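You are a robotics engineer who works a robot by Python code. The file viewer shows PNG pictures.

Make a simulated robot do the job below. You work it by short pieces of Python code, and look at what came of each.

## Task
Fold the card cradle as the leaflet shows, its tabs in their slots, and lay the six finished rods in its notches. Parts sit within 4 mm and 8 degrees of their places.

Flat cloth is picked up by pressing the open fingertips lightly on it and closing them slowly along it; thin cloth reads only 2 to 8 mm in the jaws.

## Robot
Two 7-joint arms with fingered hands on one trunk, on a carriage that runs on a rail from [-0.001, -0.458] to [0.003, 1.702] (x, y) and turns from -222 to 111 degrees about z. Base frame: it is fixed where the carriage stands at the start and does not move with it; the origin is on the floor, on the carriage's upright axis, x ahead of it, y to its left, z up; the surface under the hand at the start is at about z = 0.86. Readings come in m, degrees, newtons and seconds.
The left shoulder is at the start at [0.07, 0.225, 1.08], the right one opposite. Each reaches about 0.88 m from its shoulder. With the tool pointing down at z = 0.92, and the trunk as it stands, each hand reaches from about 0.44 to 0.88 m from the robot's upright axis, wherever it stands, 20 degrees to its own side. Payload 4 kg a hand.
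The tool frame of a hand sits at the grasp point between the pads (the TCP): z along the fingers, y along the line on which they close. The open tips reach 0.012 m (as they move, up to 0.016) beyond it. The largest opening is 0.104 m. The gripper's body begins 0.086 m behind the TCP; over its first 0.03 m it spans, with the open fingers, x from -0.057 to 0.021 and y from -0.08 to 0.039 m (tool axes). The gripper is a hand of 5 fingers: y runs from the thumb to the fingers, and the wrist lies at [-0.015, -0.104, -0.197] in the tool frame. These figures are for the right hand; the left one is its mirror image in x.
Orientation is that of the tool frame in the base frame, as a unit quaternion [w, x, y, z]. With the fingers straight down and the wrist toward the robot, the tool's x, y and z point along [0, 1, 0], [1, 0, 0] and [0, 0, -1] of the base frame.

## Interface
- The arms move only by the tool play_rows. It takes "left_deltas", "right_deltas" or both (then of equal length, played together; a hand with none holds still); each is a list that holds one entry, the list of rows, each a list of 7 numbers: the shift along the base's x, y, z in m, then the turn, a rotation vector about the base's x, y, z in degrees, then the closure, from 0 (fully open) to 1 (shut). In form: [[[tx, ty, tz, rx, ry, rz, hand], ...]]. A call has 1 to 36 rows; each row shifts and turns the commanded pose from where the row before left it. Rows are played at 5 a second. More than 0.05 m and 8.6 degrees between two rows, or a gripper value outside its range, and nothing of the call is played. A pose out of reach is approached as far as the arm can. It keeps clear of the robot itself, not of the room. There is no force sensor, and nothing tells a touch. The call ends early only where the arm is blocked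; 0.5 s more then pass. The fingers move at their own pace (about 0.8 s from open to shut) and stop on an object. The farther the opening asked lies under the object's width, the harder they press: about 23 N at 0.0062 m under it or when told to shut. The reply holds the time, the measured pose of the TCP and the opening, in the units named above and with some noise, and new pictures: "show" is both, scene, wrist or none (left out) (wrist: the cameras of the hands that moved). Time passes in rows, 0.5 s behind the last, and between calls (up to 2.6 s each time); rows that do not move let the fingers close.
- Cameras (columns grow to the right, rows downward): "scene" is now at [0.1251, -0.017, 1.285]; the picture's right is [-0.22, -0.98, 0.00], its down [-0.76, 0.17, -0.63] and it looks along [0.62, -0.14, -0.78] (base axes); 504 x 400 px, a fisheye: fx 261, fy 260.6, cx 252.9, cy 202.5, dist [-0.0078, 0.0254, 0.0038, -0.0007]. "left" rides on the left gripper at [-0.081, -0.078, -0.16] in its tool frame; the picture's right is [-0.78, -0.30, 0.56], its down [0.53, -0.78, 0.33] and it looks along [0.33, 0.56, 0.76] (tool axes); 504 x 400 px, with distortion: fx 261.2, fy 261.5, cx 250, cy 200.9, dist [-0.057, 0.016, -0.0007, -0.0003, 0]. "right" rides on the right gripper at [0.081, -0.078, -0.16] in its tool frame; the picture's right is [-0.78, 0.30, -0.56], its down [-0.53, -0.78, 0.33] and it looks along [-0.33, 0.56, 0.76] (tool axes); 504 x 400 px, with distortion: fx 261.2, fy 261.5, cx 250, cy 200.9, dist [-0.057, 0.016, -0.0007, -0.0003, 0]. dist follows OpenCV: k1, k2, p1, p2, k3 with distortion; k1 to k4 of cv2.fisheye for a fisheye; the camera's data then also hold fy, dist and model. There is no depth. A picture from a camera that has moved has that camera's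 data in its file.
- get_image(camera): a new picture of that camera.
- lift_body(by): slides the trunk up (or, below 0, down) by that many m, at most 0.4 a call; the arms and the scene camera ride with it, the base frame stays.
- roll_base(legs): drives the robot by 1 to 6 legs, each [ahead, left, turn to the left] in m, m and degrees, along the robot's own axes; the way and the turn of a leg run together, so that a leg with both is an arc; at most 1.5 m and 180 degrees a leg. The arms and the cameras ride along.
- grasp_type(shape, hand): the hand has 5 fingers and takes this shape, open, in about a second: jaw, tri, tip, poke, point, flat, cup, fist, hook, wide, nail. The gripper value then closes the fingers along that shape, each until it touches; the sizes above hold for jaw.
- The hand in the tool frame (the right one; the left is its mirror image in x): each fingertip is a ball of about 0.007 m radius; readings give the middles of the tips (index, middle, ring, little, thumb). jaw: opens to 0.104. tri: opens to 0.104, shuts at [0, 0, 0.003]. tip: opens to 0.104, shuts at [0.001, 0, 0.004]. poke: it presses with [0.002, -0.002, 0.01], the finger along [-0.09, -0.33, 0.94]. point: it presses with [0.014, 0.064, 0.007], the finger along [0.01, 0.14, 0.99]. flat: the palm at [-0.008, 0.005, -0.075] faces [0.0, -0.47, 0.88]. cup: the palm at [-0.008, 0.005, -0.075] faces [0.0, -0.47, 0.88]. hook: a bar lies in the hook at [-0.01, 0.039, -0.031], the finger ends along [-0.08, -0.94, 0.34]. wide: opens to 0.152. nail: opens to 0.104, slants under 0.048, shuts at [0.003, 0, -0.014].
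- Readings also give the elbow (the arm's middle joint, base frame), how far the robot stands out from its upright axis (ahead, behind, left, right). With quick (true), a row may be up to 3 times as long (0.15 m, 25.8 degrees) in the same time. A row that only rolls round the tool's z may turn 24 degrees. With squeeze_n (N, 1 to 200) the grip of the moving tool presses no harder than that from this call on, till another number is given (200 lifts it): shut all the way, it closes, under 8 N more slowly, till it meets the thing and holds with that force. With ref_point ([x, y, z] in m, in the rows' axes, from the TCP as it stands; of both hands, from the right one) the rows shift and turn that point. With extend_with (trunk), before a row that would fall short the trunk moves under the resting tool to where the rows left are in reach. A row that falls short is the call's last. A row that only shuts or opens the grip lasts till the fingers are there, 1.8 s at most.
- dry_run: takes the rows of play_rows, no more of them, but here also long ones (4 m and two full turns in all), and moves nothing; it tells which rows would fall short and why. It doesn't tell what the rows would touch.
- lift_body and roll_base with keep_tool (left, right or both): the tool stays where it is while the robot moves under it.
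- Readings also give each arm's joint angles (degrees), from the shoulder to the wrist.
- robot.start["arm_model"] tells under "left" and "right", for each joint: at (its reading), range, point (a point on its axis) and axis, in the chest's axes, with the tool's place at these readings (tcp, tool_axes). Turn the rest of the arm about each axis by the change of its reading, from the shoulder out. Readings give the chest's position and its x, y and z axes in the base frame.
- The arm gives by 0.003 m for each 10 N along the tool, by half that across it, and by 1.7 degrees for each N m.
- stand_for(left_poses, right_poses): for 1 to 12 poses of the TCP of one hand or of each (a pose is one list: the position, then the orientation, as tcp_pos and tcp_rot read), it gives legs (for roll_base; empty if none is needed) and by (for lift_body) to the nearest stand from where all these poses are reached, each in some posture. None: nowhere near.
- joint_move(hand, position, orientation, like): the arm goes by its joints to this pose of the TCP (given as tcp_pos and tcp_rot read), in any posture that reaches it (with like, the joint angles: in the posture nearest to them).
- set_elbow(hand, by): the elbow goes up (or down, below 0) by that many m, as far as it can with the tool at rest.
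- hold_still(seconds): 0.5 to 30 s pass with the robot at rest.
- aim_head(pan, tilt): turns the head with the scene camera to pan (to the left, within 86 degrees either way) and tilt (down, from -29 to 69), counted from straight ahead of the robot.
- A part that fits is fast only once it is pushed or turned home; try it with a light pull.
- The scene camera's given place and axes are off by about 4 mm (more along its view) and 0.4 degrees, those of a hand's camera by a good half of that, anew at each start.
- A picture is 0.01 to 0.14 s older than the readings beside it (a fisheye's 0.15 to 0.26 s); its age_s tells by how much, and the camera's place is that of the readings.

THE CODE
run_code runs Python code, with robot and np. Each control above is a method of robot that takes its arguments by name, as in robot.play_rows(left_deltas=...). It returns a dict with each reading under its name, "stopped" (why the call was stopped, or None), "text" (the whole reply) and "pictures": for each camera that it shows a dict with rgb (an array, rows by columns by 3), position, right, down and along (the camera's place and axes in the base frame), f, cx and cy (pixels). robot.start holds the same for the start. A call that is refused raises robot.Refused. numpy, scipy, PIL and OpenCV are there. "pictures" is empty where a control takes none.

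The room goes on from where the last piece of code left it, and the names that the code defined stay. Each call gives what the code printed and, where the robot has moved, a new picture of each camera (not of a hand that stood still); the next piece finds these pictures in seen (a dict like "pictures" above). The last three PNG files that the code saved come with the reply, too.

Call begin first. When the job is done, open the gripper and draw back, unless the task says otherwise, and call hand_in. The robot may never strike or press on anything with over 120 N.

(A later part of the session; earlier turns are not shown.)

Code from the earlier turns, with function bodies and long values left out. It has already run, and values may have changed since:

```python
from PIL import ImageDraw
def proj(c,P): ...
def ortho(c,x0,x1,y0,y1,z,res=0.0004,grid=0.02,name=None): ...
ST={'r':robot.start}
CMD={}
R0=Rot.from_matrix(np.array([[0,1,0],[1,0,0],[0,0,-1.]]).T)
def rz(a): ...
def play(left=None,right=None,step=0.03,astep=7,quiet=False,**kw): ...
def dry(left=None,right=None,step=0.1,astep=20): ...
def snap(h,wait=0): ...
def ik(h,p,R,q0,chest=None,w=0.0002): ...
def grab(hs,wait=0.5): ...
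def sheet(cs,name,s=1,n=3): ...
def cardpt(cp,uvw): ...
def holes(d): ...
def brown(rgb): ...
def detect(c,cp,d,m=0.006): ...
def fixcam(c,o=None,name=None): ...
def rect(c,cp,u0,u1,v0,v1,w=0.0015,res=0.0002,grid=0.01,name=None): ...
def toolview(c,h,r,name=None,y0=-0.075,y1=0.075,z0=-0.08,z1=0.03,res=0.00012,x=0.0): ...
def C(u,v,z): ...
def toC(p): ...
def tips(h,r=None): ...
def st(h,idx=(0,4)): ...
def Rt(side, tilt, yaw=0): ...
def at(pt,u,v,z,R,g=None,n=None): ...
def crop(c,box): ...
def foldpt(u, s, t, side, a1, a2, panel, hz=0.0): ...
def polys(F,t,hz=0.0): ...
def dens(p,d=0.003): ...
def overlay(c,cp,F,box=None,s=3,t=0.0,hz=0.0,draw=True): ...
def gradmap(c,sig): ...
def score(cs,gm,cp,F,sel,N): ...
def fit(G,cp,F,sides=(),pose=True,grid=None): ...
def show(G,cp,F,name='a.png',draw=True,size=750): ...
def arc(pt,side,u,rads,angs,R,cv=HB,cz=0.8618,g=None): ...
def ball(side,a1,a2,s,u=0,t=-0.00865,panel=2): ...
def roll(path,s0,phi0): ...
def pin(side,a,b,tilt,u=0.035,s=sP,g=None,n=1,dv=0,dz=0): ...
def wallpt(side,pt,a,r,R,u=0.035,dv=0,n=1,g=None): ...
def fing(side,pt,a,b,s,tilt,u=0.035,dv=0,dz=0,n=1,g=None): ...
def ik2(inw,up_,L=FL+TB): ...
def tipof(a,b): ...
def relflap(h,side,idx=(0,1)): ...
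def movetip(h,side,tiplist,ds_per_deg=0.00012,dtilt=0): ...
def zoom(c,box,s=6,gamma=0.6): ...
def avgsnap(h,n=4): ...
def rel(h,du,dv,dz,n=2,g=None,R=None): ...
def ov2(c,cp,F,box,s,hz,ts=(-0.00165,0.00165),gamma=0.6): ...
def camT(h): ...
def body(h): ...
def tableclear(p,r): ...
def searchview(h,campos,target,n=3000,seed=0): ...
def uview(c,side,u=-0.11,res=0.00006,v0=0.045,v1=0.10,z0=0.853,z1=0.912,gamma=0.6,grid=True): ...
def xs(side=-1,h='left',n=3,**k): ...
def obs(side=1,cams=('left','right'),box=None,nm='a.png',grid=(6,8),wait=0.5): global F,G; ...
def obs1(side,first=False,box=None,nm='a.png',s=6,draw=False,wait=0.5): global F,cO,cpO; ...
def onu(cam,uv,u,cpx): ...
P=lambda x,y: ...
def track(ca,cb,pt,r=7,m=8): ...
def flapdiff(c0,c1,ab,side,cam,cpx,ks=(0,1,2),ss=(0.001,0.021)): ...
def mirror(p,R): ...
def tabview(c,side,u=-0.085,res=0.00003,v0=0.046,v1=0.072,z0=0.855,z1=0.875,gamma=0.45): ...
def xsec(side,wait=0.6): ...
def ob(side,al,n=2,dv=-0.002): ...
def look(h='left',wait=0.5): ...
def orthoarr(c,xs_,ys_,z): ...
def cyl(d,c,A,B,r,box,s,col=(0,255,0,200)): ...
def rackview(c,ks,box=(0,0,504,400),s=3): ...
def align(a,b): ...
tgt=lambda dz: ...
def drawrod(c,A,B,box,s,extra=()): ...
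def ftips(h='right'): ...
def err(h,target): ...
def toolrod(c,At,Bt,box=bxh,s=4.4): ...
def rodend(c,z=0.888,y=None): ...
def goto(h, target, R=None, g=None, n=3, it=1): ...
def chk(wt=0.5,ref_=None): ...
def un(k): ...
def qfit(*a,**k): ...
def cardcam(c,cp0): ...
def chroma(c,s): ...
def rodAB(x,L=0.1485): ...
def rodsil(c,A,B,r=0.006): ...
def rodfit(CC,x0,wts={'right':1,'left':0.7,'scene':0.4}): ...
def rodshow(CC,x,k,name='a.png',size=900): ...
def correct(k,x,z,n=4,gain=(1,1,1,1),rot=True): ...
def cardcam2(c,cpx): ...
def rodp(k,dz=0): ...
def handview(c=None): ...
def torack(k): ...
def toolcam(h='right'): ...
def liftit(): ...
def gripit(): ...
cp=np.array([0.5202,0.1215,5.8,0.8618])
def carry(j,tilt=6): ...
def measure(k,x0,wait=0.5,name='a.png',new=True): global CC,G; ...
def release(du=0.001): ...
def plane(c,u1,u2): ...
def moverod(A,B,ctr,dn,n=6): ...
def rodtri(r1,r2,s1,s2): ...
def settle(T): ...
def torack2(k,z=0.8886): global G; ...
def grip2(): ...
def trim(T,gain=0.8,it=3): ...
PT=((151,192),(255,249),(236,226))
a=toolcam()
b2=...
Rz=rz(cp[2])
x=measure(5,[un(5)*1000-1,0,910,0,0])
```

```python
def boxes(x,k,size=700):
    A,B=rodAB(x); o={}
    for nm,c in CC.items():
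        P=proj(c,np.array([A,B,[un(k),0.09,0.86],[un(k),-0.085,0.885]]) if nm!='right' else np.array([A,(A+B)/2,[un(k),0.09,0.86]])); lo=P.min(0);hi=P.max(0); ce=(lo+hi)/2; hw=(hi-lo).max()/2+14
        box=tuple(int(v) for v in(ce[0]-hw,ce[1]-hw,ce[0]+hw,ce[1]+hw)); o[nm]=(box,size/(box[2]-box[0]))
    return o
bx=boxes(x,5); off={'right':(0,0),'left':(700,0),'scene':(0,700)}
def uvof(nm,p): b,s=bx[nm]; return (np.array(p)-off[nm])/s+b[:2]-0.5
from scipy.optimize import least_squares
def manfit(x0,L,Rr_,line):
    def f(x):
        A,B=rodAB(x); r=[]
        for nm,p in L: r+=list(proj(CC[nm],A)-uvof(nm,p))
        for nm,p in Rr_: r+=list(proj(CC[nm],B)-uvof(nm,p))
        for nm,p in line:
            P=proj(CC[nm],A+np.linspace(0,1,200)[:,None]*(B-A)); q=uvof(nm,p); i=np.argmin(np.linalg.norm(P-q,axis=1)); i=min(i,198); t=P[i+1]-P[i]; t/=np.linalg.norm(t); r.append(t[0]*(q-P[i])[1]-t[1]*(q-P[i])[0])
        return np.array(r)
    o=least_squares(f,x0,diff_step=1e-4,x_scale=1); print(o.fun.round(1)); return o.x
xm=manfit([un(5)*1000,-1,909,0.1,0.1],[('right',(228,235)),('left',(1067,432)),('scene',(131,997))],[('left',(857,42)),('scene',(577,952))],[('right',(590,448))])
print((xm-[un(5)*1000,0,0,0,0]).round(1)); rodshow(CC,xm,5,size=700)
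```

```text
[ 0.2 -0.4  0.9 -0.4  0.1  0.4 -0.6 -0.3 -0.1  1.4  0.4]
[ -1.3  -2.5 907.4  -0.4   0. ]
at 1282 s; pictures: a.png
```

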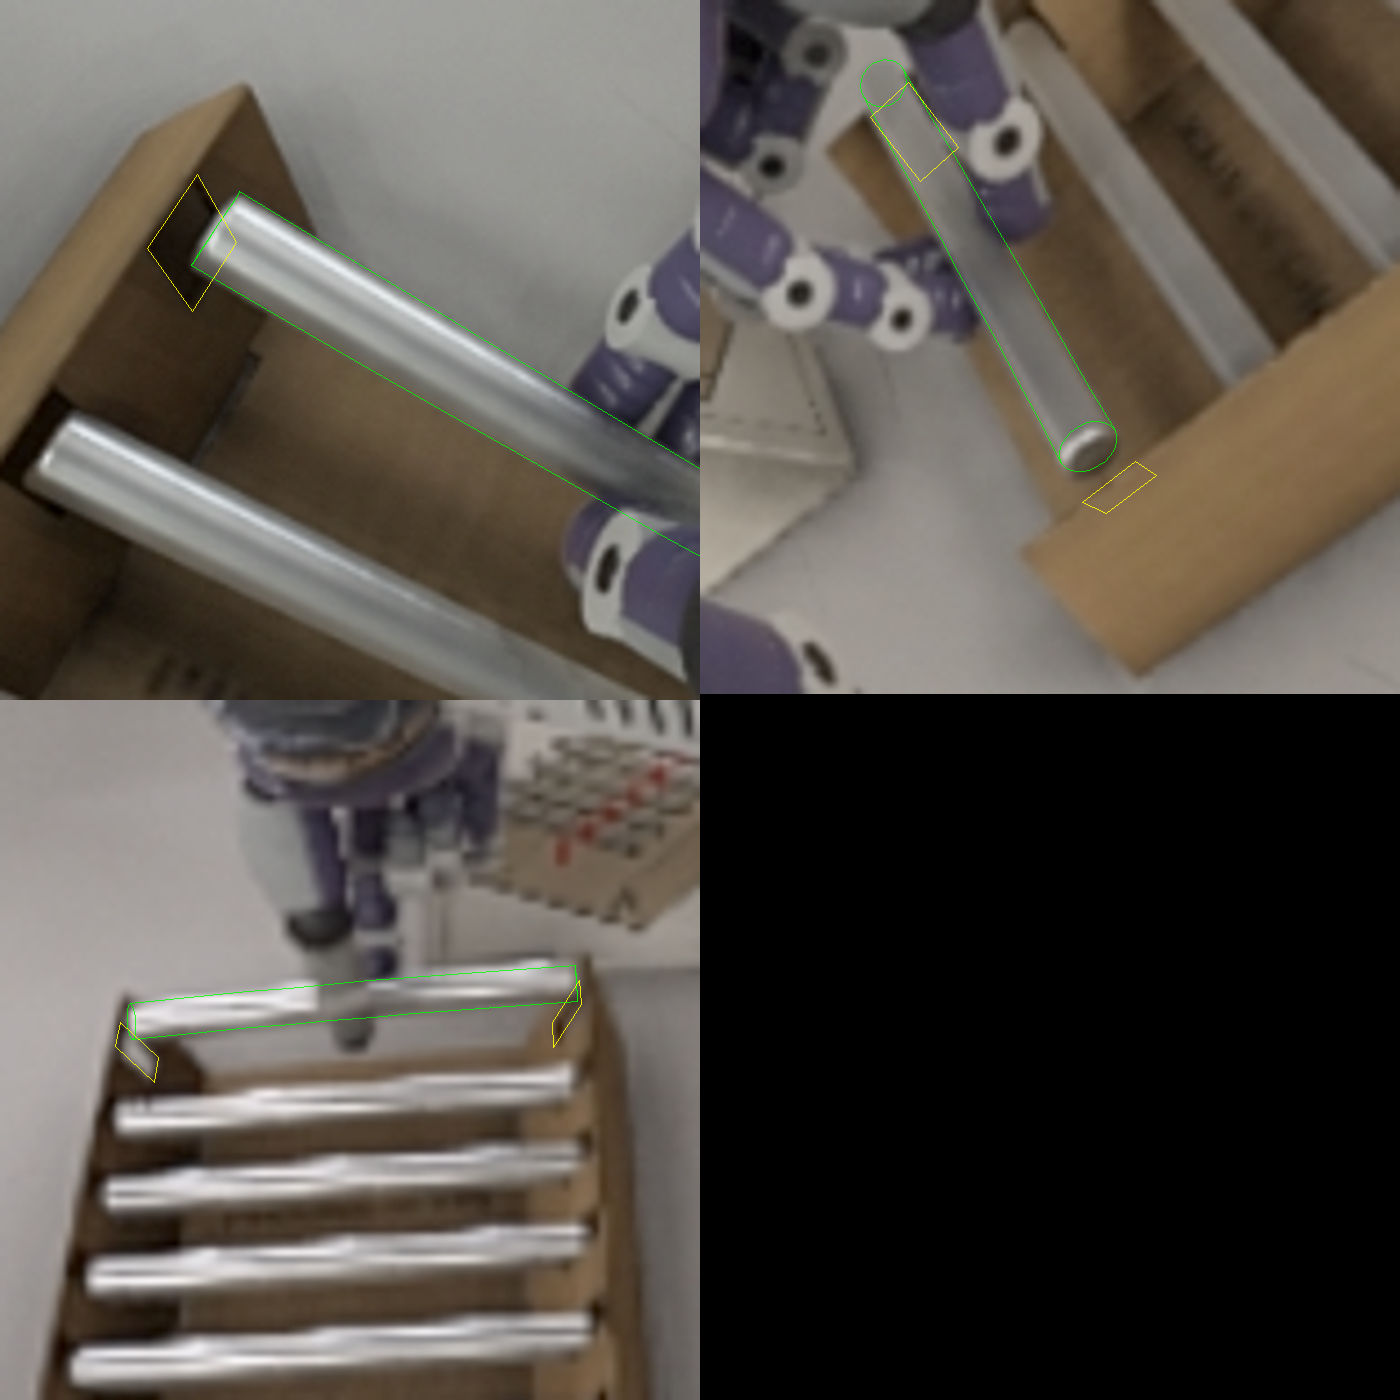

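```python
x0=correct(5,xm,0.899,n=5,gain=(0.7,0.9,0.5,0)); x=measure(5,x0); rodshow(CC,x0,5,'b.png',size=700)
```

```text
cp {'right': [521.6, 121.2, 6.2], 'left': [519.6, 121.0, 5.8]}
rod du,v,z,yaw,pitch [  0.1   1.4 899.6   0.5   0.5] Lend [ -0.6  75.7 900.3] Rend [  0.8 -72.8 898.9] tcp [ 87.9   2.  898.3] [[8.5, 10.1, 3.7], [-8.8, 10.0, 4.4], [0.1, -13.2, 1.3]] 0.0088
at 1284 s; pictures: scene, right, a.png, b.png
```

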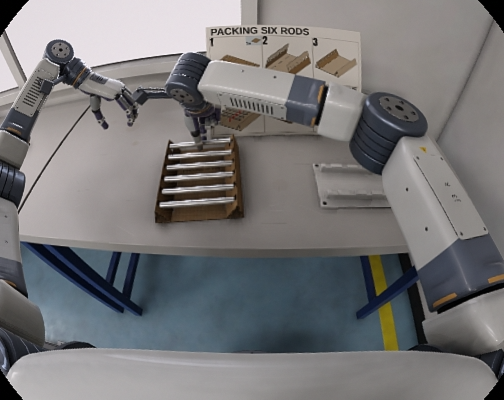

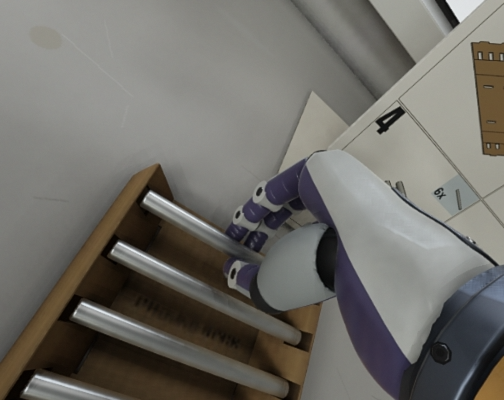

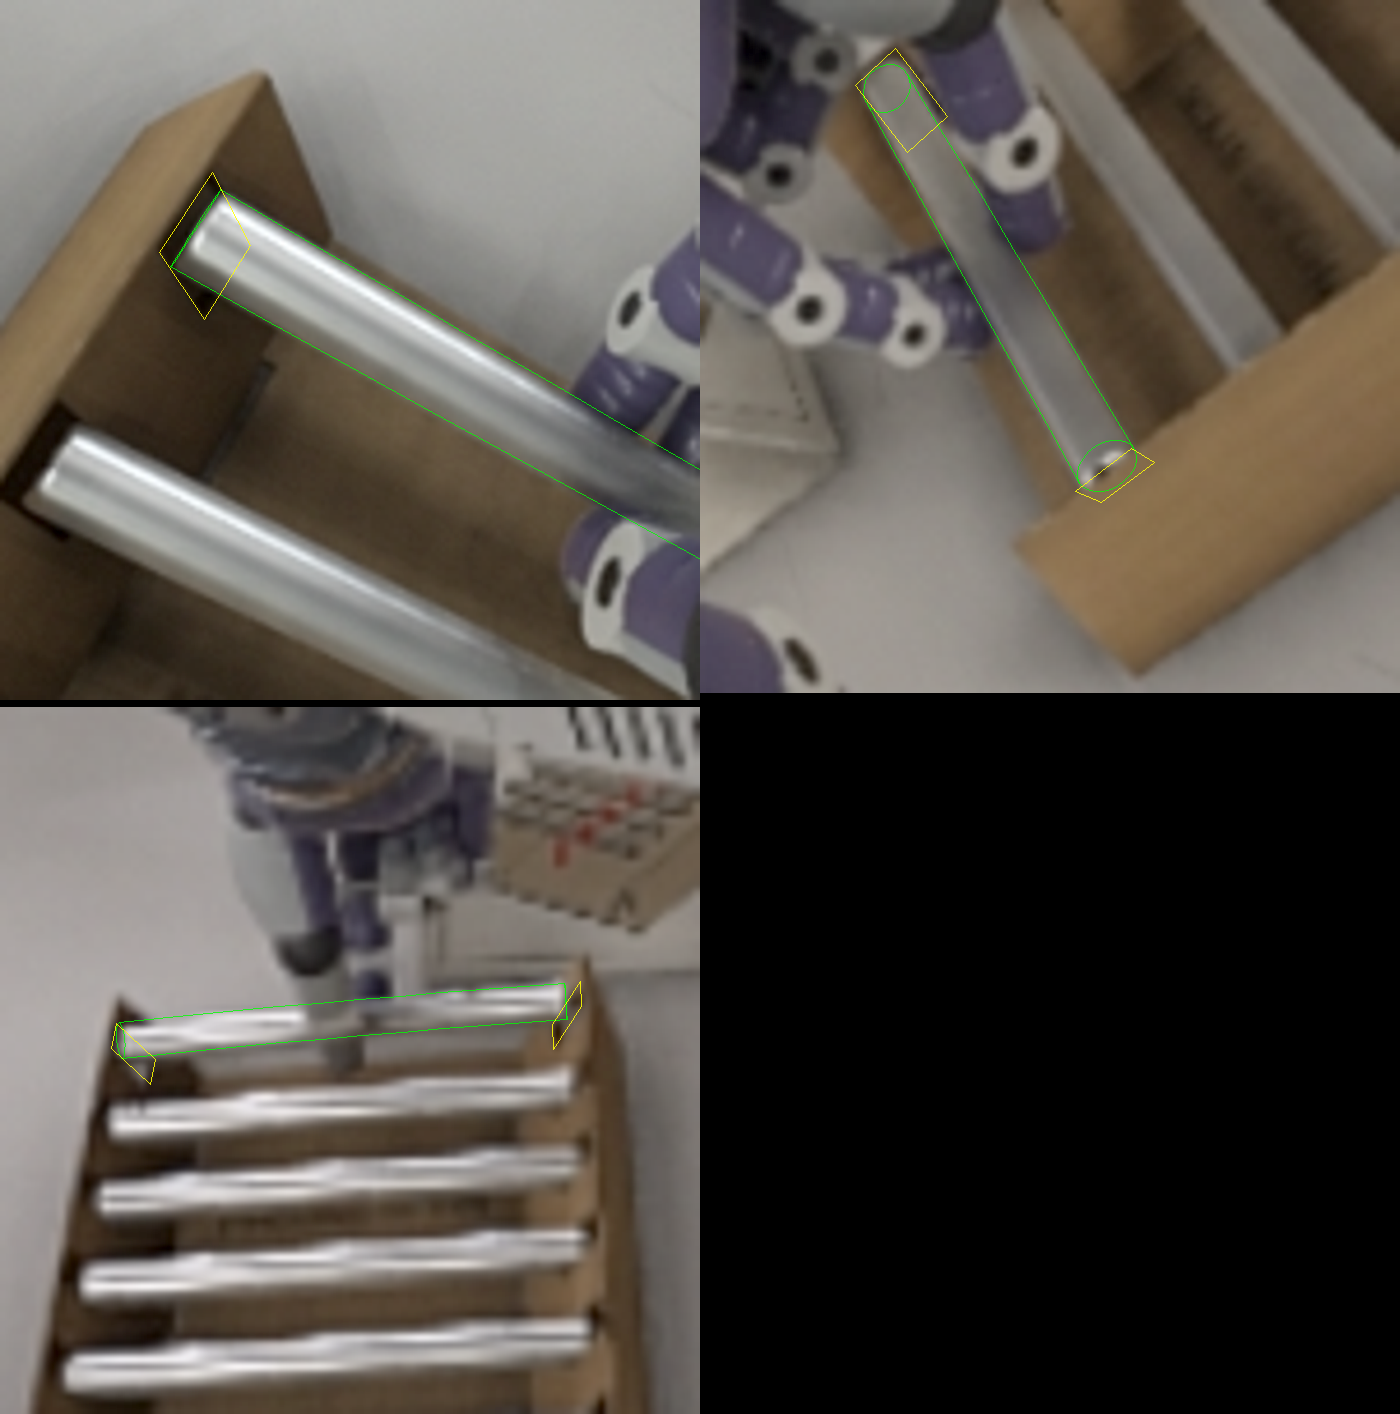

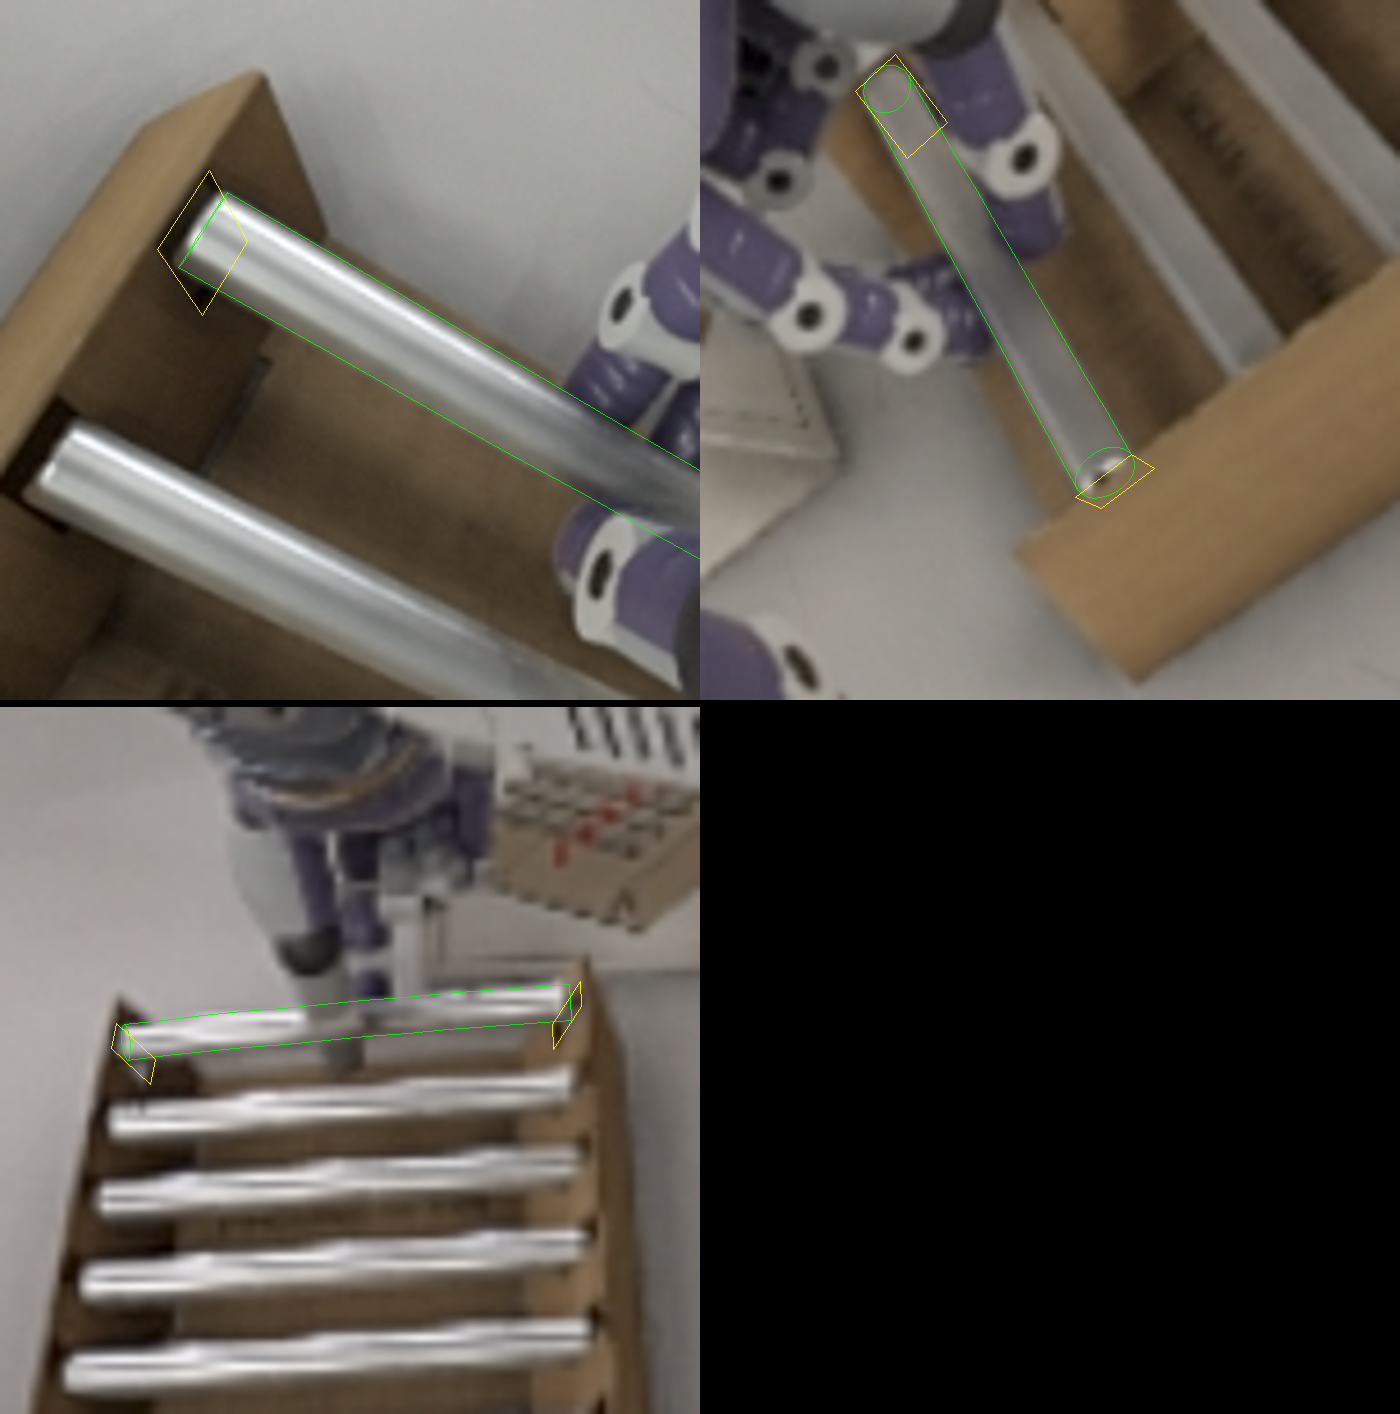

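```python
x0=correct(5,x,0.893,n=4,gain=(0.5,0.7,0.3,0)); x=measure(5,x0)
```

```text
cp {'right': [520.6, 122.5, 5.9], 'left': [519.8, 121.6, 5.9]}
rod du,v,z,yaw,pitch [ -0.9  -1.1 893.1   0.5   0.5] Lend [ -1.5  73.1 893.8] Rend [ -0.3 -75.4 892.4] tcp [ 88.7  -0.8 892.2] [[8.5, 10.1, 3.7], [-8.8, 10.0, 4.4], [0.1, -13.2, 1.3]] 0.0088
at 1285 s; pictures: scene, right, a.png
```

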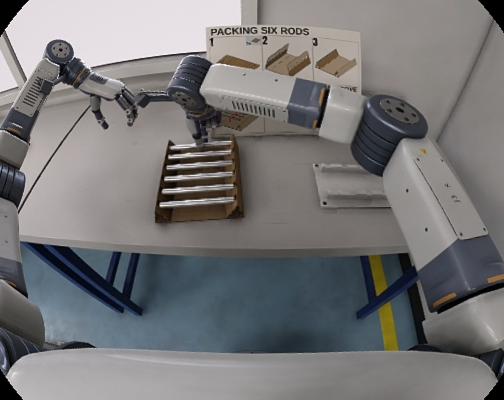

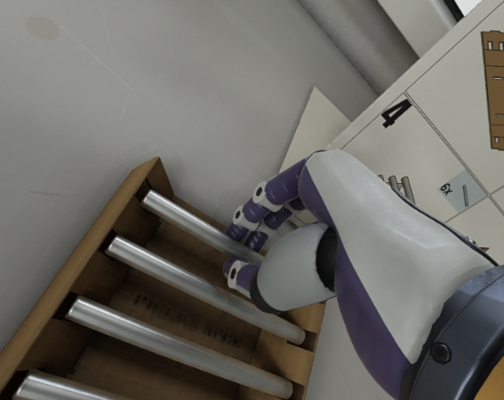

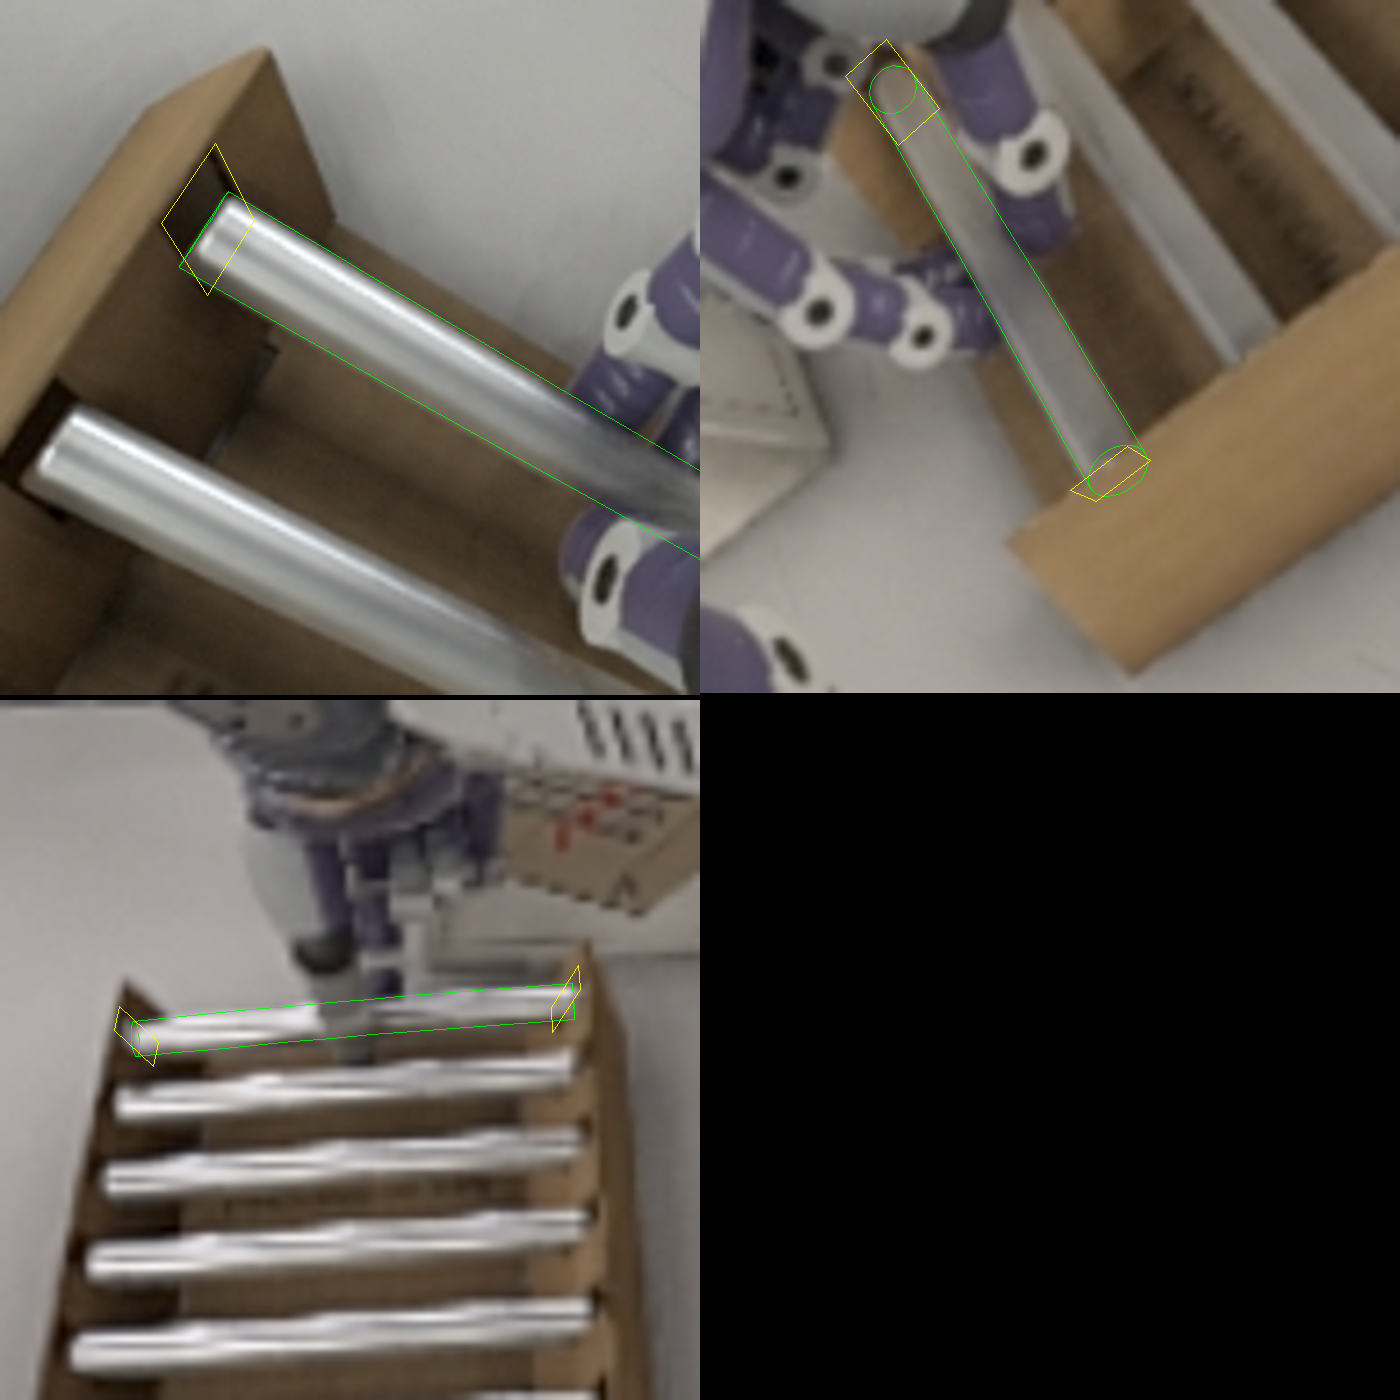

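```python
play(right=[rel('right',0.0005,0.001,-0.001,n=2)],quiet=True); x=measure(5,[un(5)*1000,0,892.5,0,0])
```

```text
cp {'right': [521.2, 121.5, 5.9], 'left': [519.8, 121.2, 5.6]}
rod du,v,z,yaw,pitch [  0.1  -0.3 893.6   0.9   2.1] Lend [ -1.   73.8 896.4] Rend [  1.2 -74.5 890.9] tcp [ 88.2   0.6 891.8] [[8.5, 10.1, 3.7], [-8.8, 10.0, 4.4], [-0.1, -12.3, 2.4]] 0.0074
at 1287 s; pictures: scene, a.png
```

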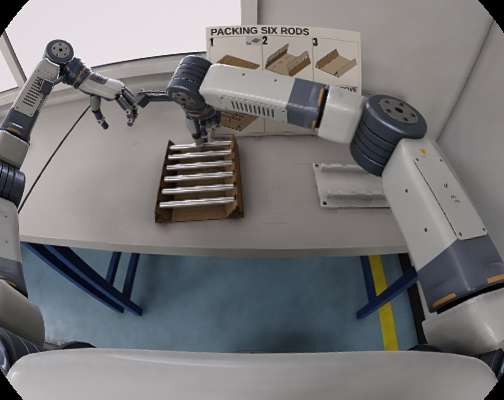

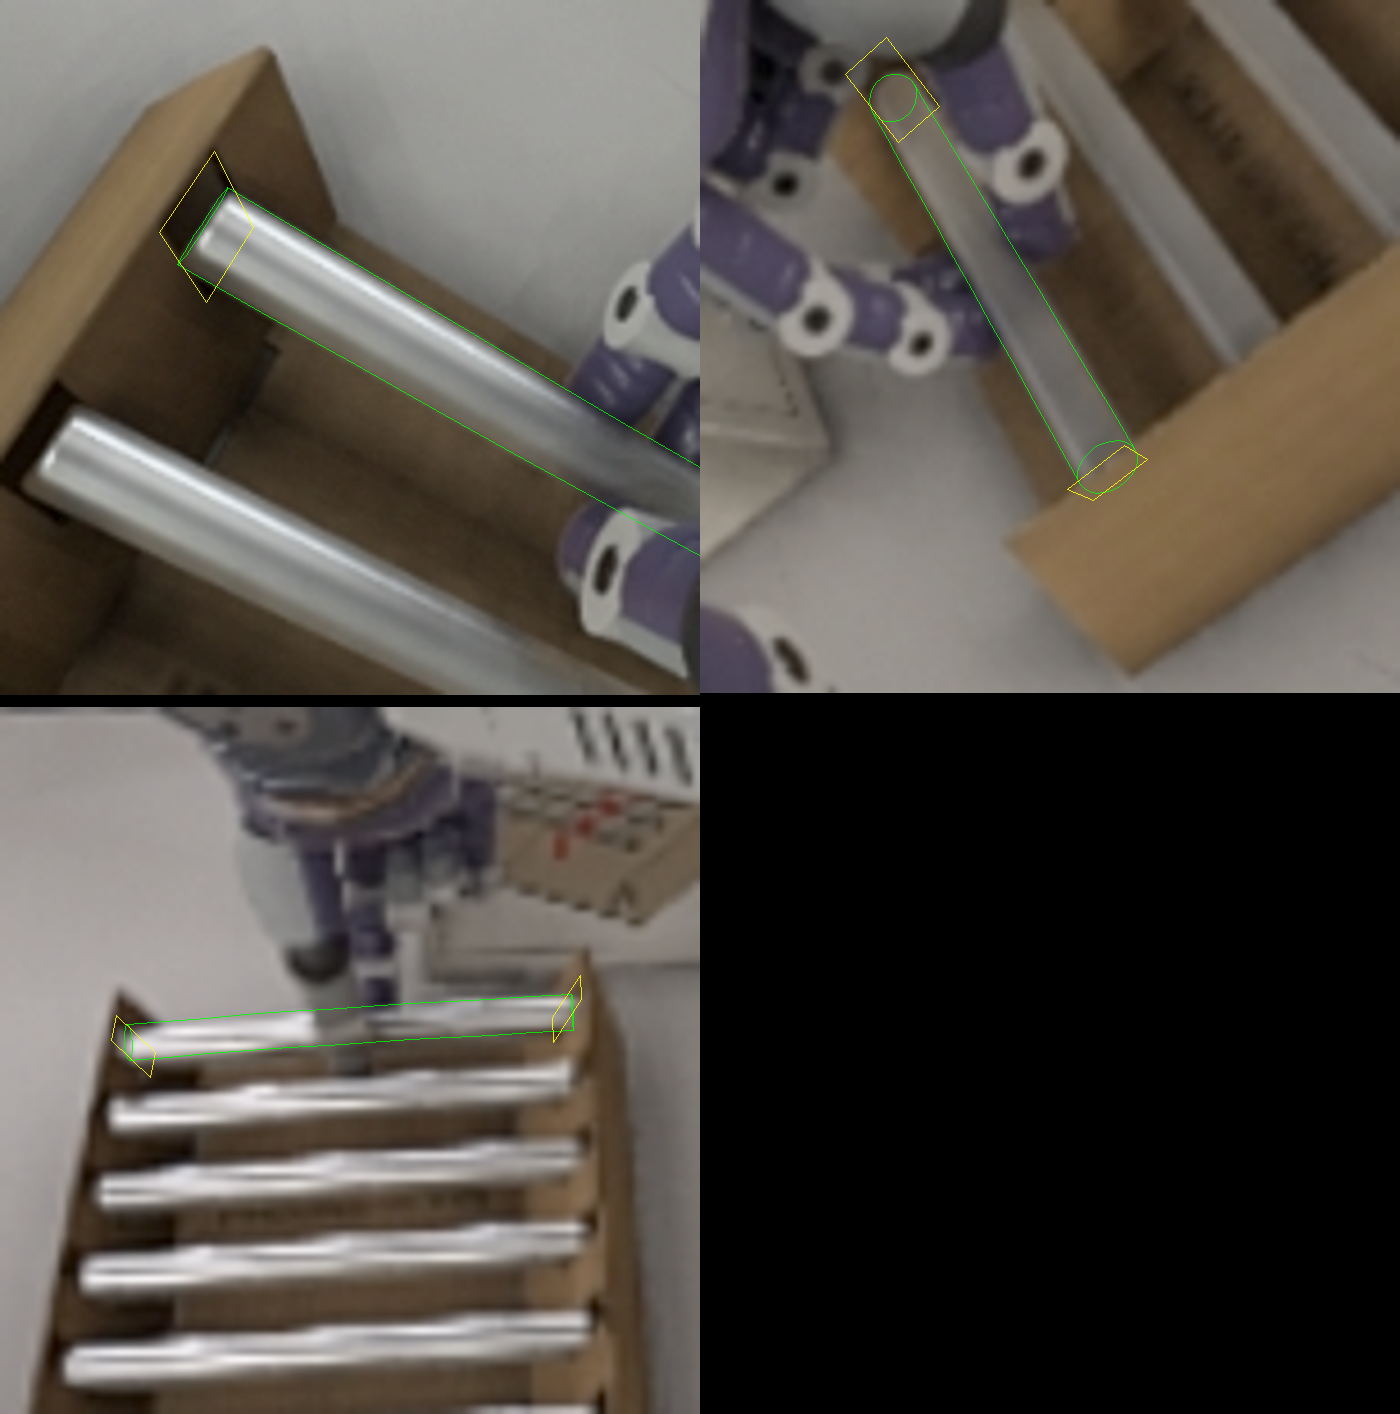

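```python
play(right=[rel('right',0,0.0007,-0.0005,n=2)],quiet=True)
release(du=0.0005); x=measure(5,[un(5)*1000,0,891,0,0])
```

```text
cp {'right': [521.3, 123.3, 5.7], 'left': [519.8, 121.6, 5.8]}
rod du,v,z,yaw,pitch [ -0.6   2.3 897.9   1.1   5.7] Lend [ -2.1  76.2 905.2] Rend [  0.9 -71.6 890.6] tcp [ 90.    3.3 953.1] [[9.0, 18.2, 3.6], [-8.9, 18.3, 3.7], [0.3, -18.8, 2.6]] 0.0226
at 1293 s; pictures: scene, right, a.png
```

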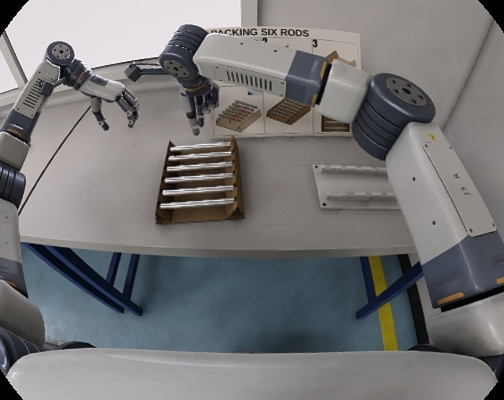

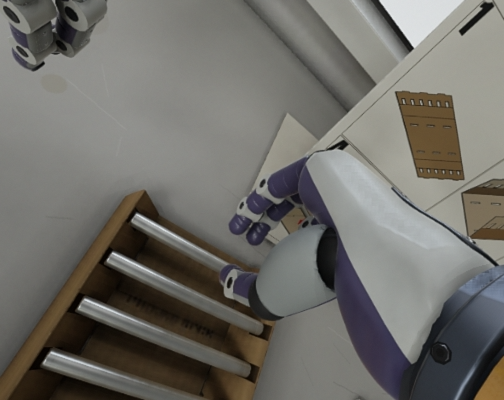

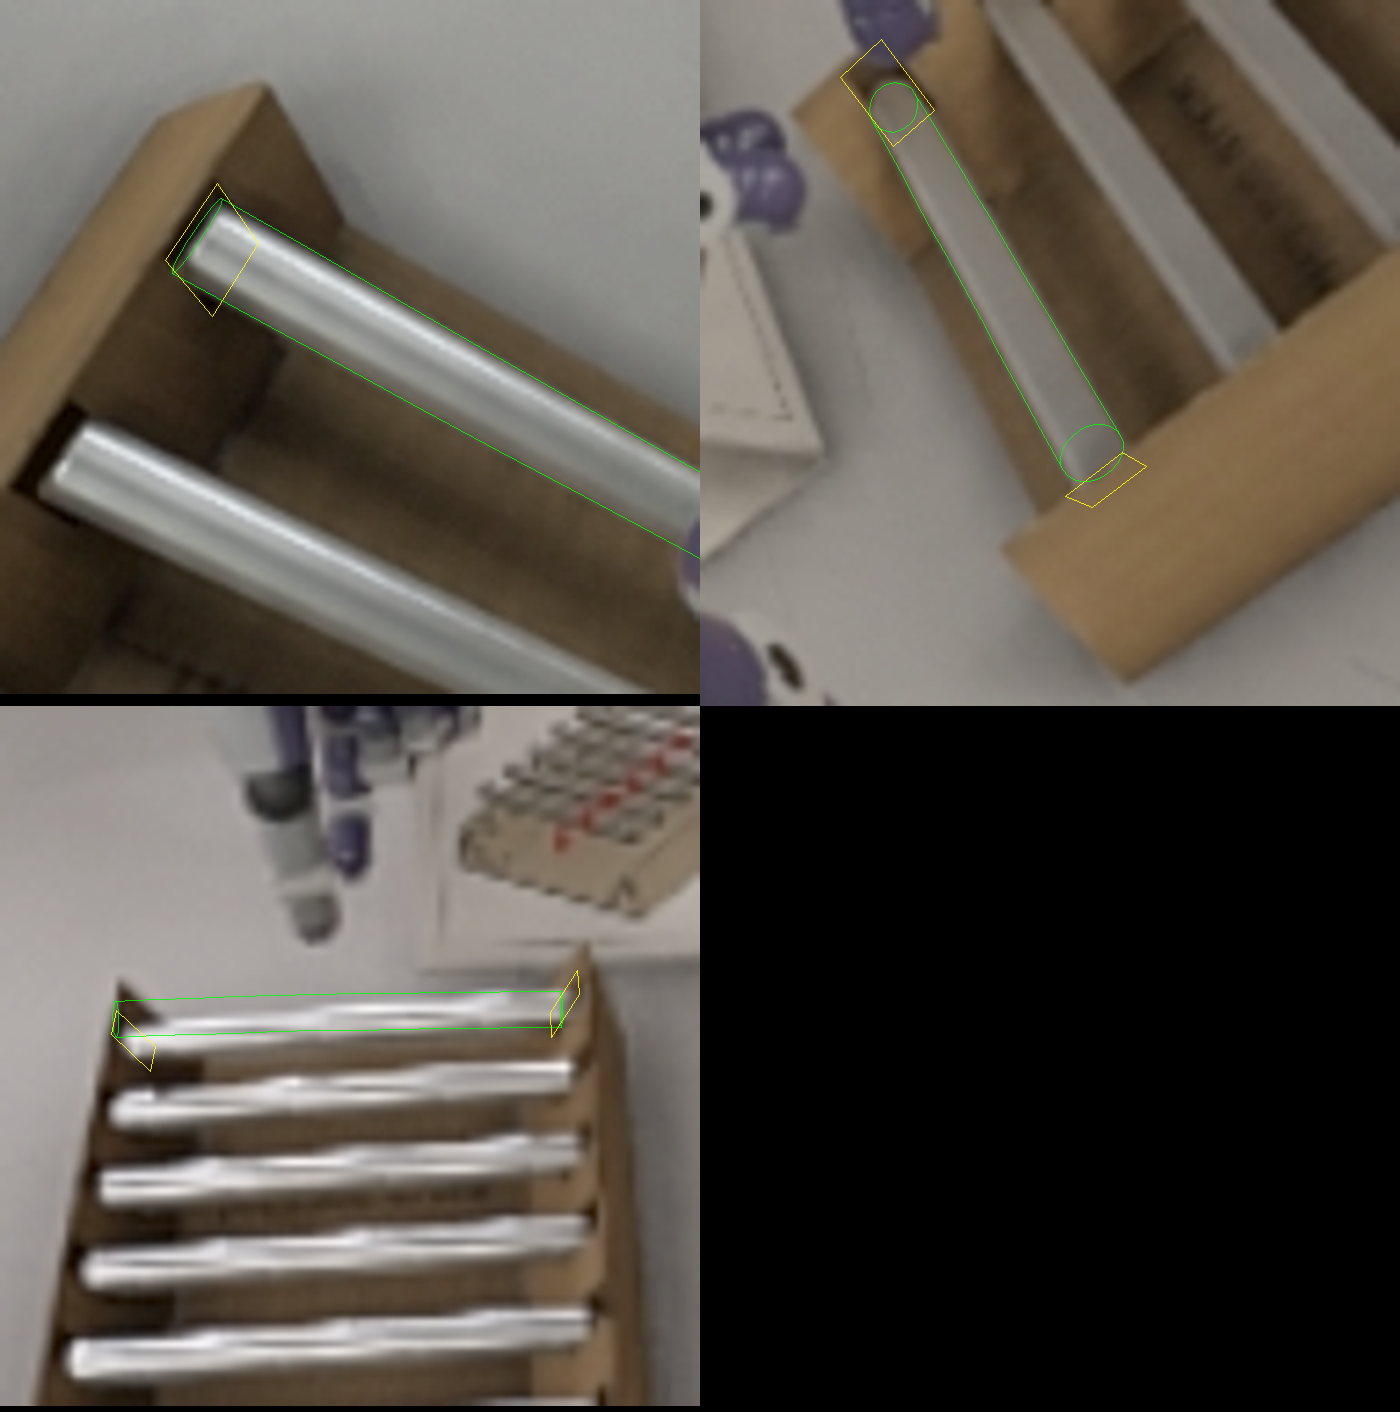

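```python
p=CMD['right']['p']
w=[(np.array([p[0]-0.01,p[1]-0.02,0.975]),None,0.79,2),(np.array([0.47,-0.04,0.985]),rz(45)*R0,0.6,None),(np.array([0.47,-0.14,0.99]),rz(45)*R0,0.45,None)]
t=dry(right=w)['text']; assert t.startswith('every'),t
play(right=w,quiet=True)
G=grab(['right','left','scene'],0.6)
sheet([zoom(avgsnap('scene') if 0 else G['scene'],(140,120,260,240),7,0.8),zoom(G['left'],(200,0,480,200),3.5,0.8)],'a.png',n=2)
```

```text
at 1296 s; pictures: scene, right, a.png
```

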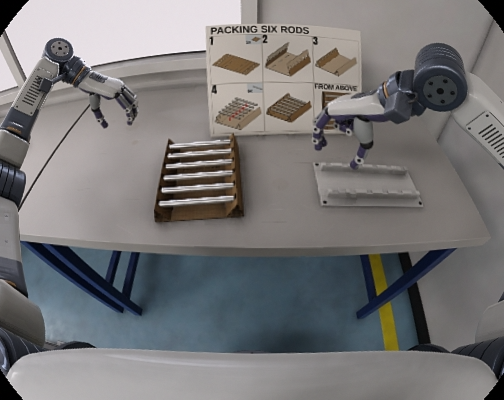

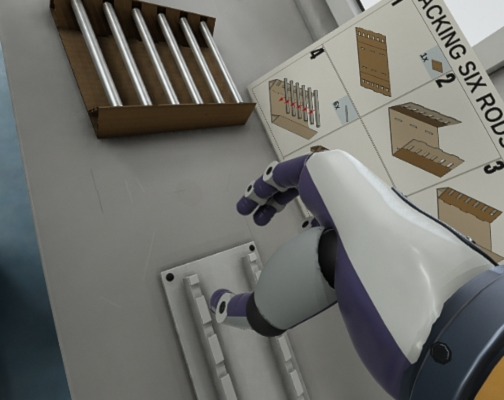

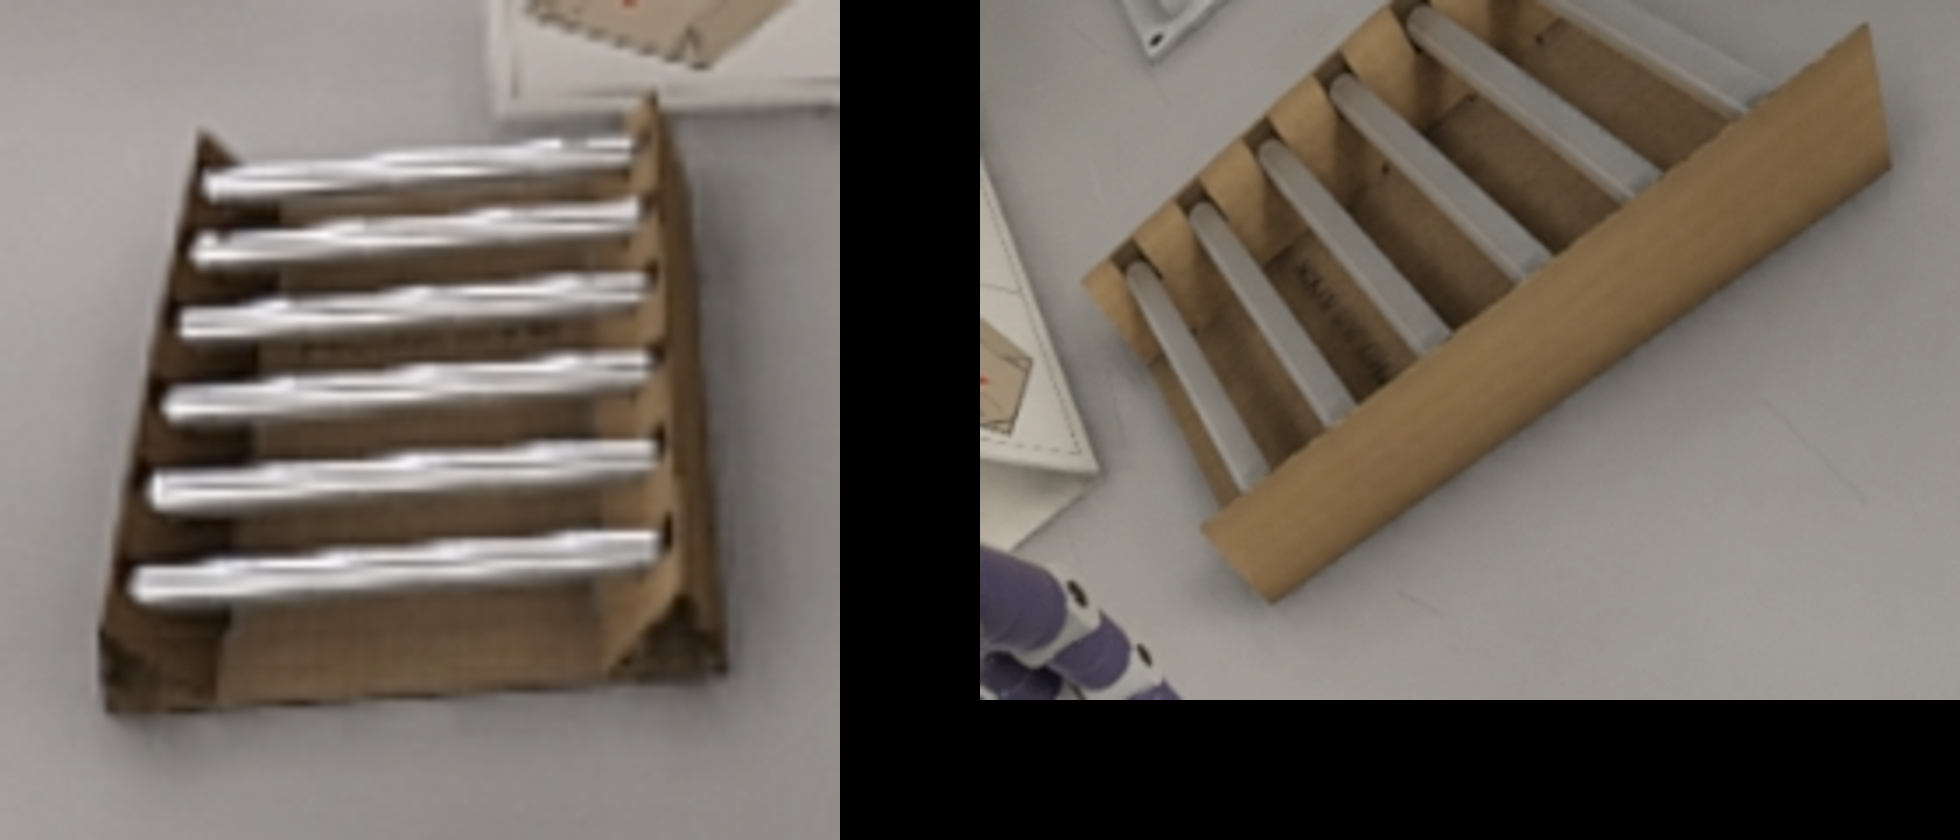

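```python
w=[(np.array([0.50,-0.06,1.0]),rz(30)*R0,0.8,None),(np.array([0.585,0.0,0.99]),rz(cp[2])*R0,0.8,None)]
t=dry(right=w)['text']; assert t.startswith('every'),t
play(right=w,quiet=True); G=grab(['right','left','scene'],0.8); G['right']=dict(G['right'],rgb=avgsnap('right')['rgb'])
c=cardcam(G['right'],cp); print(c['cp'],c['position'])
im=ortho(c,-0.125,0.125,-0.11,0.11,0.8945,res=0.00022,grid=None); d=ImageDraw.Draw(im,'RGBA')
px=lambda u,v:((0.11-v)/0.00022,(0.125-u)/0.00022)
for j in range(6): d.rectangle([px(un(j)+0.006,0.07425),px(un(j)-0.006,-0.07425)],outline=(0,255,0,200))
im.save('a.png'); zoom(G['right'],(0,60,330,400),4,0.75).save('b.png')
```

```text
[0.5215 0.1213 5.6064 0.8618] [-0.0285 -0.0562  1.1472]
at 1299 s; pictures: scene, right, a.png, b.png
```

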